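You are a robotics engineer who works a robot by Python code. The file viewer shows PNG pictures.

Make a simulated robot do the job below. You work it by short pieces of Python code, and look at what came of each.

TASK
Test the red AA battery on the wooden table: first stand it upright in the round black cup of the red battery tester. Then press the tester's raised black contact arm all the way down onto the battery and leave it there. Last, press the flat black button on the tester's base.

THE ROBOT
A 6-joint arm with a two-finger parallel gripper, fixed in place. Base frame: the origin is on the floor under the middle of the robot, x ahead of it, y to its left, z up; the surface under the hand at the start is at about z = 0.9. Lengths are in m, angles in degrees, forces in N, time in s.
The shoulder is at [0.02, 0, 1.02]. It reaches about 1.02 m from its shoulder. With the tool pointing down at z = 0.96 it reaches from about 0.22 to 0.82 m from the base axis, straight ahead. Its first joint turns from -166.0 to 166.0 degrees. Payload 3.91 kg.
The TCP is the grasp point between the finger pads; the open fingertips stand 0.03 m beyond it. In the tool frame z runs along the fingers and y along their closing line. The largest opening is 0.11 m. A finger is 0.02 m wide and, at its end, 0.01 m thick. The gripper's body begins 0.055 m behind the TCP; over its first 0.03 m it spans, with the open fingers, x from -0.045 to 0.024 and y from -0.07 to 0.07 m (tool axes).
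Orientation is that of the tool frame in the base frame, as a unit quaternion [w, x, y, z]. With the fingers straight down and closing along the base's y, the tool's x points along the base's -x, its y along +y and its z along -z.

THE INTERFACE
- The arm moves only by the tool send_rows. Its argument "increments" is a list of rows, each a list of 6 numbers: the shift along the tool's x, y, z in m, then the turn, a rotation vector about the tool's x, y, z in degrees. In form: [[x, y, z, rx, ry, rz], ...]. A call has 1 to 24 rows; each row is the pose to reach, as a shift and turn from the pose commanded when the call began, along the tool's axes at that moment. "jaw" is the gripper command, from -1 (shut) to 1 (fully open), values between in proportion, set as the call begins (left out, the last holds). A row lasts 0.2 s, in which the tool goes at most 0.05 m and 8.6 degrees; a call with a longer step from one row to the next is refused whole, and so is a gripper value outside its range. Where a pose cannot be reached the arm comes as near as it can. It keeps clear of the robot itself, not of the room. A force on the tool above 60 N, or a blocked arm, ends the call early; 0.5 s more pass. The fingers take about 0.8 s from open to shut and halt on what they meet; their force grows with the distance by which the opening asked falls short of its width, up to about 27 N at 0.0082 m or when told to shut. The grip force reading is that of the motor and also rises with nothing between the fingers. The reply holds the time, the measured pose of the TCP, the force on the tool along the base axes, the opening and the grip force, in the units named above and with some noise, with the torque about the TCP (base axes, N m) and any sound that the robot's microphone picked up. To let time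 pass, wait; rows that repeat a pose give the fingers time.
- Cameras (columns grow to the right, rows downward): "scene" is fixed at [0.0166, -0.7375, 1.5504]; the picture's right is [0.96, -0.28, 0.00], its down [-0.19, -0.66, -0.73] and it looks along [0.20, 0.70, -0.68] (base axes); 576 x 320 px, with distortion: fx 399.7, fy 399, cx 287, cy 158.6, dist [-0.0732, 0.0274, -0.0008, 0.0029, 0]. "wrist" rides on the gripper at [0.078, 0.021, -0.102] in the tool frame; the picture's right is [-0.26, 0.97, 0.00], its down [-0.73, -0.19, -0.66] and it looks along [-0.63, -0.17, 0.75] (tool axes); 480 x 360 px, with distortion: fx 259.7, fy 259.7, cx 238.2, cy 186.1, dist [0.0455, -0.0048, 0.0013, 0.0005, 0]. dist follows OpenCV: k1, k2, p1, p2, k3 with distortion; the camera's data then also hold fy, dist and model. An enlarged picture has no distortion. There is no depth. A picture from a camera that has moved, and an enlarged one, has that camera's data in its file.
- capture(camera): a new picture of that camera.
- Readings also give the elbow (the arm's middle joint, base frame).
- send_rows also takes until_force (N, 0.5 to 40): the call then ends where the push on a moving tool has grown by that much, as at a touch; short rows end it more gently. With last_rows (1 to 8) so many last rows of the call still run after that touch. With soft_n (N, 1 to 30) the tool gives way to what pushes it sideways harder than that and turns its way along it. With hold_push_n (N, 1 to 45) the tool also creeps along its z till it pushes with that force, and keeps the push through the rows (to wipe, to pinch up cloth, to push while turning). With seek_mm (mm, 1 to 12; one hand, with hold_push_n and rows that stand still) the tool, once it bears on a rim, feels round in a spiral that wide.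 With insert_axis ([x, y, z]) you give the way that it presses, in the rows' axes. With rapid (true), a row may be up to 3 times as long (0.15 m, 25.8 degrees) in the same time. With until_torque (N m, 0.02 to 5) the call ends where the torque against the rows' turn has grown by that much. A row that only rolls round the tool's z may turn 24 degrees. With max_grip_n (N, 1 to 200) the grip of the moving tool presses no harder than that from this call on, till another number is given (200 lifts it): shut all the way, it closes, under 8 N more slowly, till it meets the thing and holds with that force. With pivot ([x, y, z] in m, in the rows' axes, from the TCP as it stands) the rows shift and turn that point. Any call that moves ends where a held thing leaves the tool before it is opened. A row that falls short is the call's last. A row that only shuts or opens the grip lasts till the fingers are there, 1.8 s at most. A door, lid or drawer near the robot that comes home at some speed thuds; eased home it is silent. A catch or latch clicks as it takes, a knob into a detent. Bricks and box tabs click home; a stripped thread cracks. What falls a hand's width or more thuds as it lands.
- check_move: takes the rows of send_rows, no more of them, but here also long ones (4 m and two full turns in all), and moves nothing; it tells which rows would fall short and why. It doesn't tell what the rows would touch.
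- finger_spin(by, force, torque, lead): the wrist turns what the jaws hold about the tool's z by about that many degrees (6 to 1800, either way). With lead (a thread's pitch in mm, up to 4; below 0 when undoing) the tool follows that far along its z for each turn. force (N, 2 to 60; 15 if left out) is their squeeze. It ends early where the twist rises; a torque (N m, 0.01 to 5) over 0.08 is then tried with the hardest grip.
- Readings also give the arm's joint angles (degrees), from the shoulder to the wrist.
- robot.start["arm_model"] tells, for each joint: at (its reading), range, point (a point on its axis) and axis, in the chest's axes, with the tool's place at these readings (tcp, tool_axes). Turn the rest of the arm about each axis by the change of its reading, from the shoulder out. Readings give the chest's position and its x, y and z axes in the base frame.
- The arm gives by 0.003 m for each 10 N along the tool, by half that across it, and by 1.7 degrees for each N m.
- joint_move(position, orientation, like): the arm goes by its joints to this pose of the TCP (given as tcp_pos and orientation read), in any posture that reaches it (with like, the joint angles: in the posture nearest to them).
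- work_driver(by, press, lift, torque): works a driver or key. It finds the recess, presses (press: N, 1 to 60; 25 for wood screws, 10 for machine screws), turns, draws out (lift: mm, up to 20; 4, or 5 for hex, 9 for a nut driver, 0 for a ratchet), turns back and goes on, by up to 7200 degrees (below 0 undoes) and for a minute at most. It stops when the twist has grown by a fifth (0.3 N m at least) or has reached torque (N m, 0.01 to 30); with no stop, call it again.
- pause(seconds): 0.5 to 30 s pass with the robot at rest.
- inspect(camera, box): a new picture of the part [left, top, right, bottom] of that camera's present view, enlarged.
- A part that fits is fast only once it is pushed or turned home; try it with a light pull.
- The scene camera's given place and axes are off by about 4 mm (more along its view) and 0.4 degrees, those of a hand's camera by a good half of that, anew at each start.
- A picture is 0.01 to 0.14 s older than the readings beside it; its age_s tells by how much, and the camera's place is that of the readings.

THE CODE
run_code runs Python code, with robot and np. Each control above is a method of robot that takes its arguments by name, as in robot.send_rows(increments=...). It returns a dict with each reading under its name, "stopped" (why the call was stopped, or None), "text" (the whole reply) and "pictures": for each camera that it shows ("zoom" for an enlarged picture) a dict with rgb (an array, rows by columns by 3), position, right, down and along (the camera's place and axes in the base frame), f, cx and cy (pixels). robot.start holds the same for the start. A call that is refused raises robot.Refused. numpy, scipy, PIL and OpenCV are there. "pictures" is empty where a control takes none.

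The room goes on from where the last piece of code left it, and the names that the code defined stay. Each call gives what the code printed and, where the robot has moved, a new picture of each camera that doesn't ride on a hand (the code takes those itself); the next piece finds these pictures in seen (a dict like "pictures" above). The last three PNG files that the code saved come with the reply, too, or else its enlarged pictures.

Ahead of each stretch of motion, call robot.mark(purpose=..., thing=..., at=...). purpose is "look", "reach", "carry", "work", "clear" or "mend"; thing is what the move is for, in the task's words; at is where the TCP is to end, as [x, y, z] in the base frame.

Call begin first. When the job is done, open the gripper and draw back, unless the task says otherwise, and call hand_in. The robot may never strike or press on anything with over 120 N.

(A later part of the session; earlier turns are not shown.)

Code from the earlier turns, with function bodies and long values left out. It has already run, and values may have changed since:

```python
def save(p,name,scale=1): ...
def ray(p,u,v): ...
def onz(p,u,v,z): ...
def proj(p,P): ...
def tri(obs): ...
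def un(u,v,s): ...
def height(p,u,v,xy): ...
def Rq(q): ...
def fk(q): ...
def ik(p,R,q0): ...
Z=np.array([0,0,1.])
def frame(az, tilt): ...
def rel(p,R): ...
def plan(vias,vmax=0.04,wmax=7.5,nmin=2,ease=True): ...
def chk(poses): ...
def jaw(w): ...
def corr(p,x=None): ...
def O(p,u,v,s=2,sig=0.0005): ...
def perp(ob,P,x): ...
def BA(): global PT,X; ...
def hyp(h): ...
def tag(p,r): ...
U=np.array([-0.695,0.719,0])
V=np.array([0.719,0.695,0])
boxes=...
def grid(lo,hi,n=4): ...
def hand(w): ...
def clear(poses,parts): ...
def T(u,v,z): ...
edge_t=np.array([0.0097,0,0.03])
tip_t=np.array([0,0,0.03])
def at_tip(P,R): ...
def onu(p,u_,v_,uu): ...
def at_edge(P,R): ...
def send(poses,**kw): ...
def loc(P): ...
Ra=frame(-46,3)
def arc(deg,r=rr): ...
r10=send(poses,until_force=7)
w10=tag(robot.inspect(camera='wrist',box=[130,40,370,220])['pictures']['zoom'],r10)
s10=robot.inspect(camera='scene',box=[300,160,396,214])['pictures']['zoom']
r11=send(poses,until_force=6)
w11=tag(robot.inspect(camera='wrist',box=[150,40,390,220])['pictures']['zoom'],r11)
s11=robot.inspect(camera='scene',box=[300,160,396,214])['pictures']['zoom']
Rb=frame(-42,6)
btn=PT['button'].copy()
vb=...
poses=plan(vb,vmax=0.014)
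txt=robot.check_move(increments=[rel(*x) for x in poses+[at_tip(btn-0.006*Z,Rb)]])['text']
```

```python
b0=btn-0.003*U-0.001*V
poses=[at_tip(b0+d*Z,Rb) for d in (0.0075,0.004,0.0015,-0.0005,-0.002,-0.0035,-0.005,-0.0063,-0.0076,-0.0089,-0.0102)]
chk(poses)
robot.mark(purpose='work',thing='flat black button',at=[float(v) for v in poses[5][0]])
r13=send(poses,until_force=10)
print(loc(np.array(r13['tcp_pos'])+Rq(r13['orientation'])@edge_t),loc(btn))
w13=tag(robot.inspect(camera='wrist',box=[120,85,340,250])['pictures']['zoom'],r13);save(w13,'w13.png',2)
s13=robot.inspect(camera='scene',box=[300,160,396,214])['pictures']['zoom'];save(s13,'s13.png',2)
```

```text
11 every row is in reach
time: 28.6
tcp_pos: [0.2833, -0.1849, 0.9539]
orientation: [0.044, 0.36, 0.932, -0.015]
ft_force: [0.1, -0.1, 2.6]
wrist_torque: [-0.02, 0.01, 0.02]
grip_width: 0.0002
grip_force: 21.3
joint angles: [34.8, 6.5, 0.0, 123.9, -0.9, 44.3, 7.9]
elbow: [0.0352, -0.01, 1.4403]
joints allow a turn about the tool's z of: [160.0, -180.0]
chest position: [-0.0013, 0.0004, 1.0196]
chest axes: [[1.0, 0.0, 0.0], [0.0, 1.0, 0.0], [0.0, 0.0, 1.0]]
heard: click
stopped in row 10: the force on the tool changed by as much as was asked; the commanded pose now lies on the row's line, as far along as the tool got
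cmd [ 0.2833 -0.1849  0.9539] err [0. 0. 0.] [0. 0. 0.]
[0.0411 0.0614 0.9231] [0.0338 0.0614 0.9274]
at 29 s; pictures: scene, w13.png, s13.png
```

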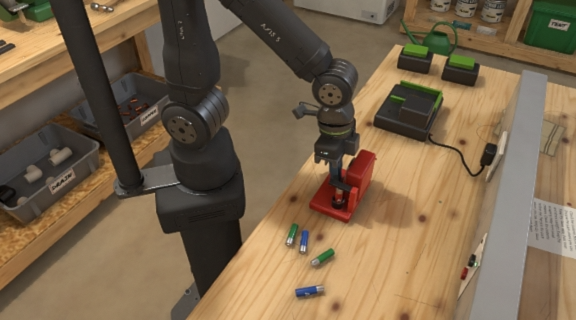

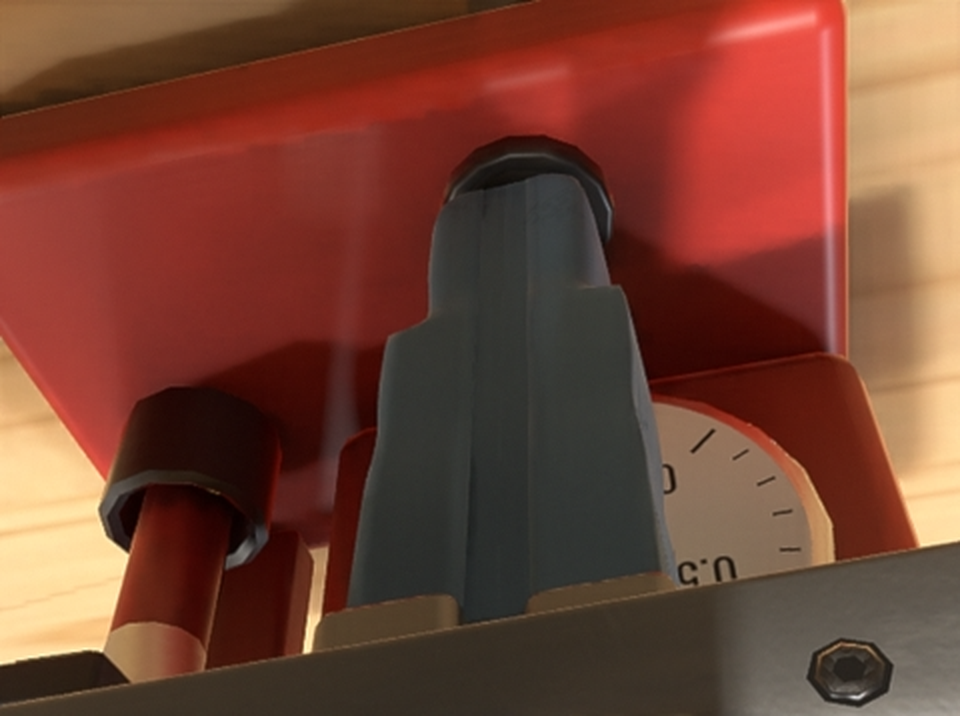

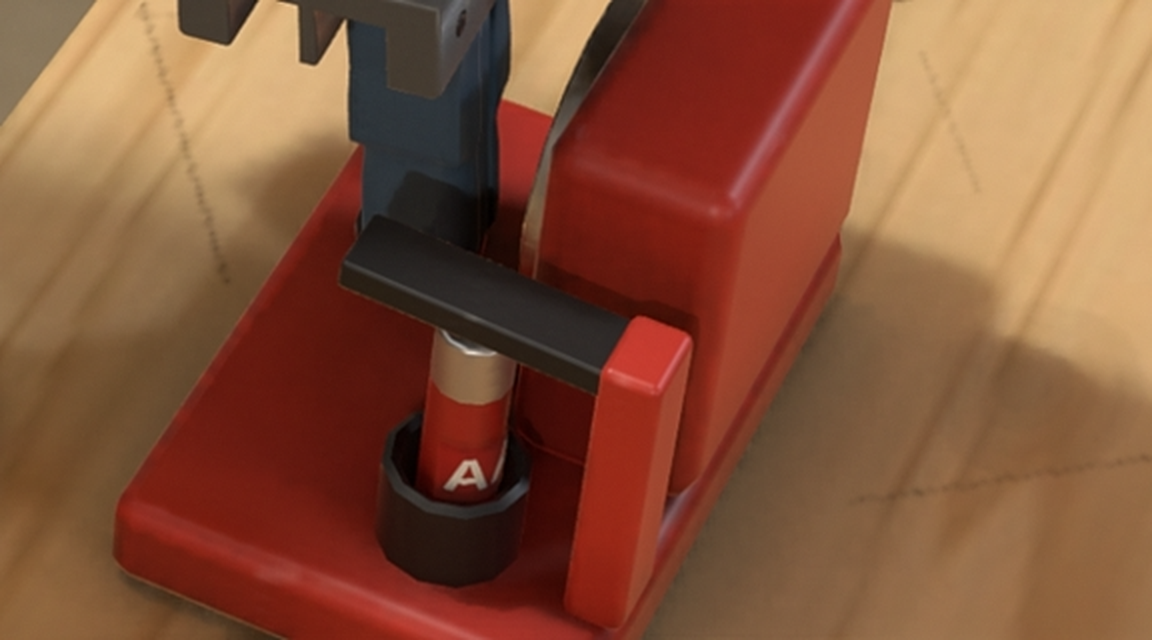

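```python
Rf=frame(-42,0)
pa=plan([at_tip(np.r_[b0[:2],0.96],frame(-42,5)),at_tip(np.r_[b0[:2],1.015],frame(-42,1))],vmax=0.03)
pb=[at_tip(np.r_[b0[:2],z]-d*U,Rf) for z,d in ((1.035,.001),(1.055,.005),(1.07,.01),(1.08,.015))]
txt=robot.check_move(increments=[rel(*x) for x in pa+pb])['text'];print(txt)
clear(pa,hand(0));clear(pb,hand(0.11))
if txt.startswith('every row'):
    robot.mark(purpose='clear',thing='flat black button',at=[float(v) for v in pb[-1][0]])
    r14=send(pa)
    if not r14['stopped'] and 'out of reach' not in r14['text']:
        r15=send(pb,jaw=1)
    w15=robot.capture(camera='wrist')['pictures']['wrist'];save(w15,'w15.png',2)
    s15=robot.inspect(camera='scene',box=[300,160,396,214])['pictures']['zoom'];save(s15,'s15.png',2)
    s16=robot.inspect(camera='scene',box=[255,215,350,305])['pictures']['zoom'];save(s16,'s16.png')
```

```text
every row is in reach
{('fing', 'base'): 0.0183, ('fing', 'meter'): 0.0145}
{}
time: 29.8
tcp_pos: [0.2823, -0.1868, 1.0475]
orientation: [0.011, 0.356, 0.935, -0.005]
ft_force: [-0.1, 0.9, 0.3]
wrist_torque: [-0.02, -0.01, 0.01]
grip_width: 0.0002
grip_force: 21.0
joint angles: [35.3, -1.0, 0.0, 114.5, -0.3, 65.1, 6.5]
elbow: [-0.0119, 0.0223, 1.4393]
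joints allow a turn about the tool's z of: [160.0, -170.0]
chest position: [-0.0013, 0.0004, 1.0196]
chest axes: [[1.0, 0.0, 0.0], [0.0, 1.0, 0.0], [0.0, 0.0, 1.0]]
cmd [ 0.2843 -0.1879  1.045 ] err [-0.002   0.0011  0.0025] [-0.319  -0.226   0.3107]
time: 30.9
tcp_pos: [0.2932, -0.2002, 1.1109]
orientation: [0.003, 0.357, 0.934, -0.002]
ft_force: [-0.4, 0.7, 0.4]
wrist_torque: [-0.02, -0.01, 0.01]
grip_width: 0.1096
grip_force: 0.1
joint angles: [36.1, -2.1, 0.0, 105.6, -0.1, 76.0, 5.7]
elbow: [-0.0193, 0.0277, 1.4382]
joints allow a turn about the tool's z of: [160.0, -170.0]
chest position: [-0.0013, 0.0004, 1.0196]
chest axes: [[1.0, 0.0, 0.0], [0.0, 1.0, 0.0], [0.0, 0.0, 1.0]]
cmd [ 0.2951 -0.199   1.11  ] err [-0.0019 -0.0012  0.0009] [-0.3372 -0.2388  0.1636]
at 31 s; pictures: scene, w15.png, s15.png, s16.png
```

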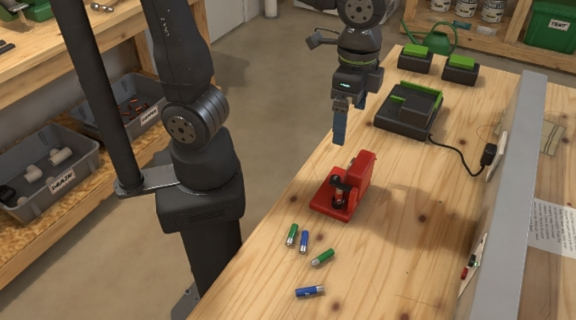

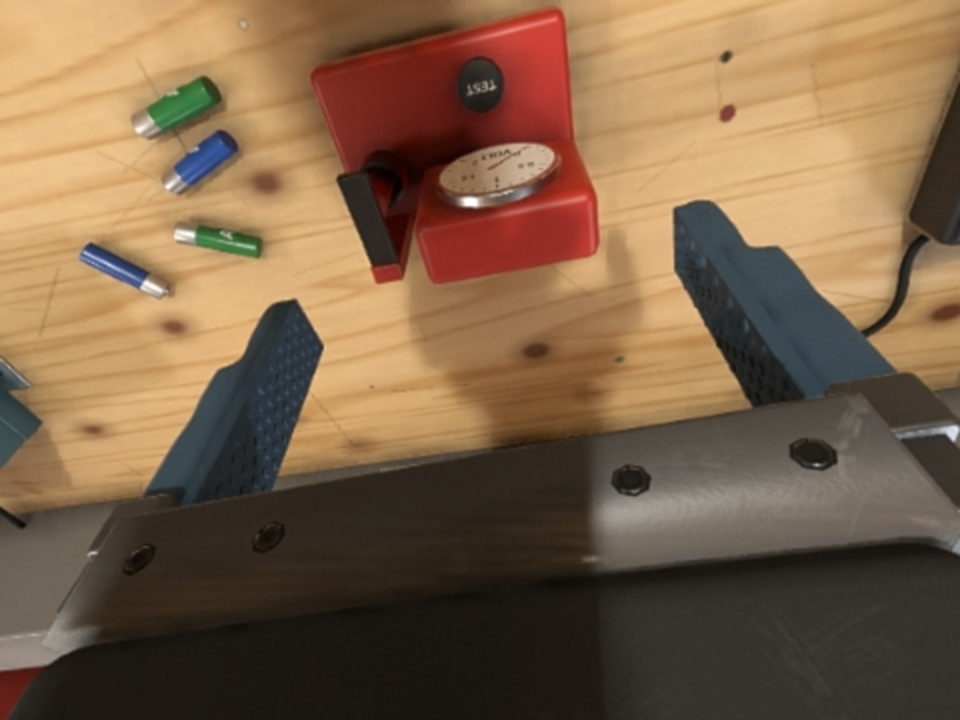

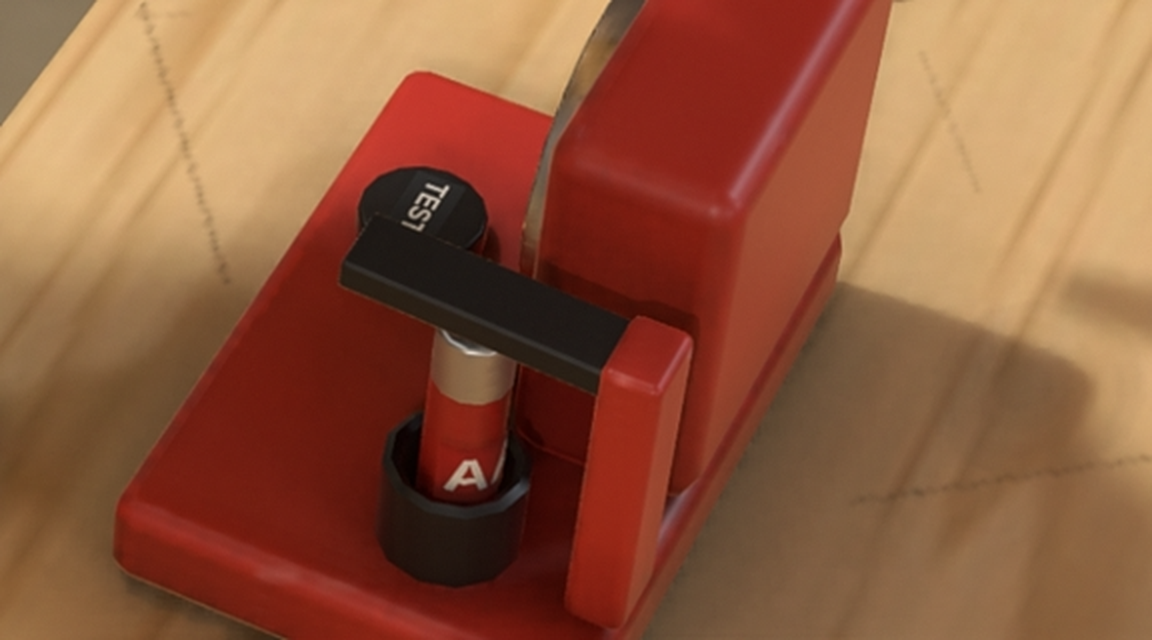

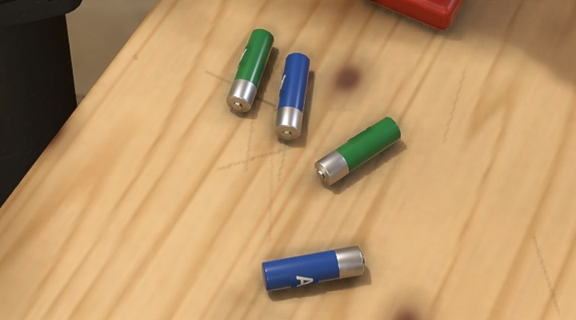

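Request:
hand_in()

```text
Handed in.
```

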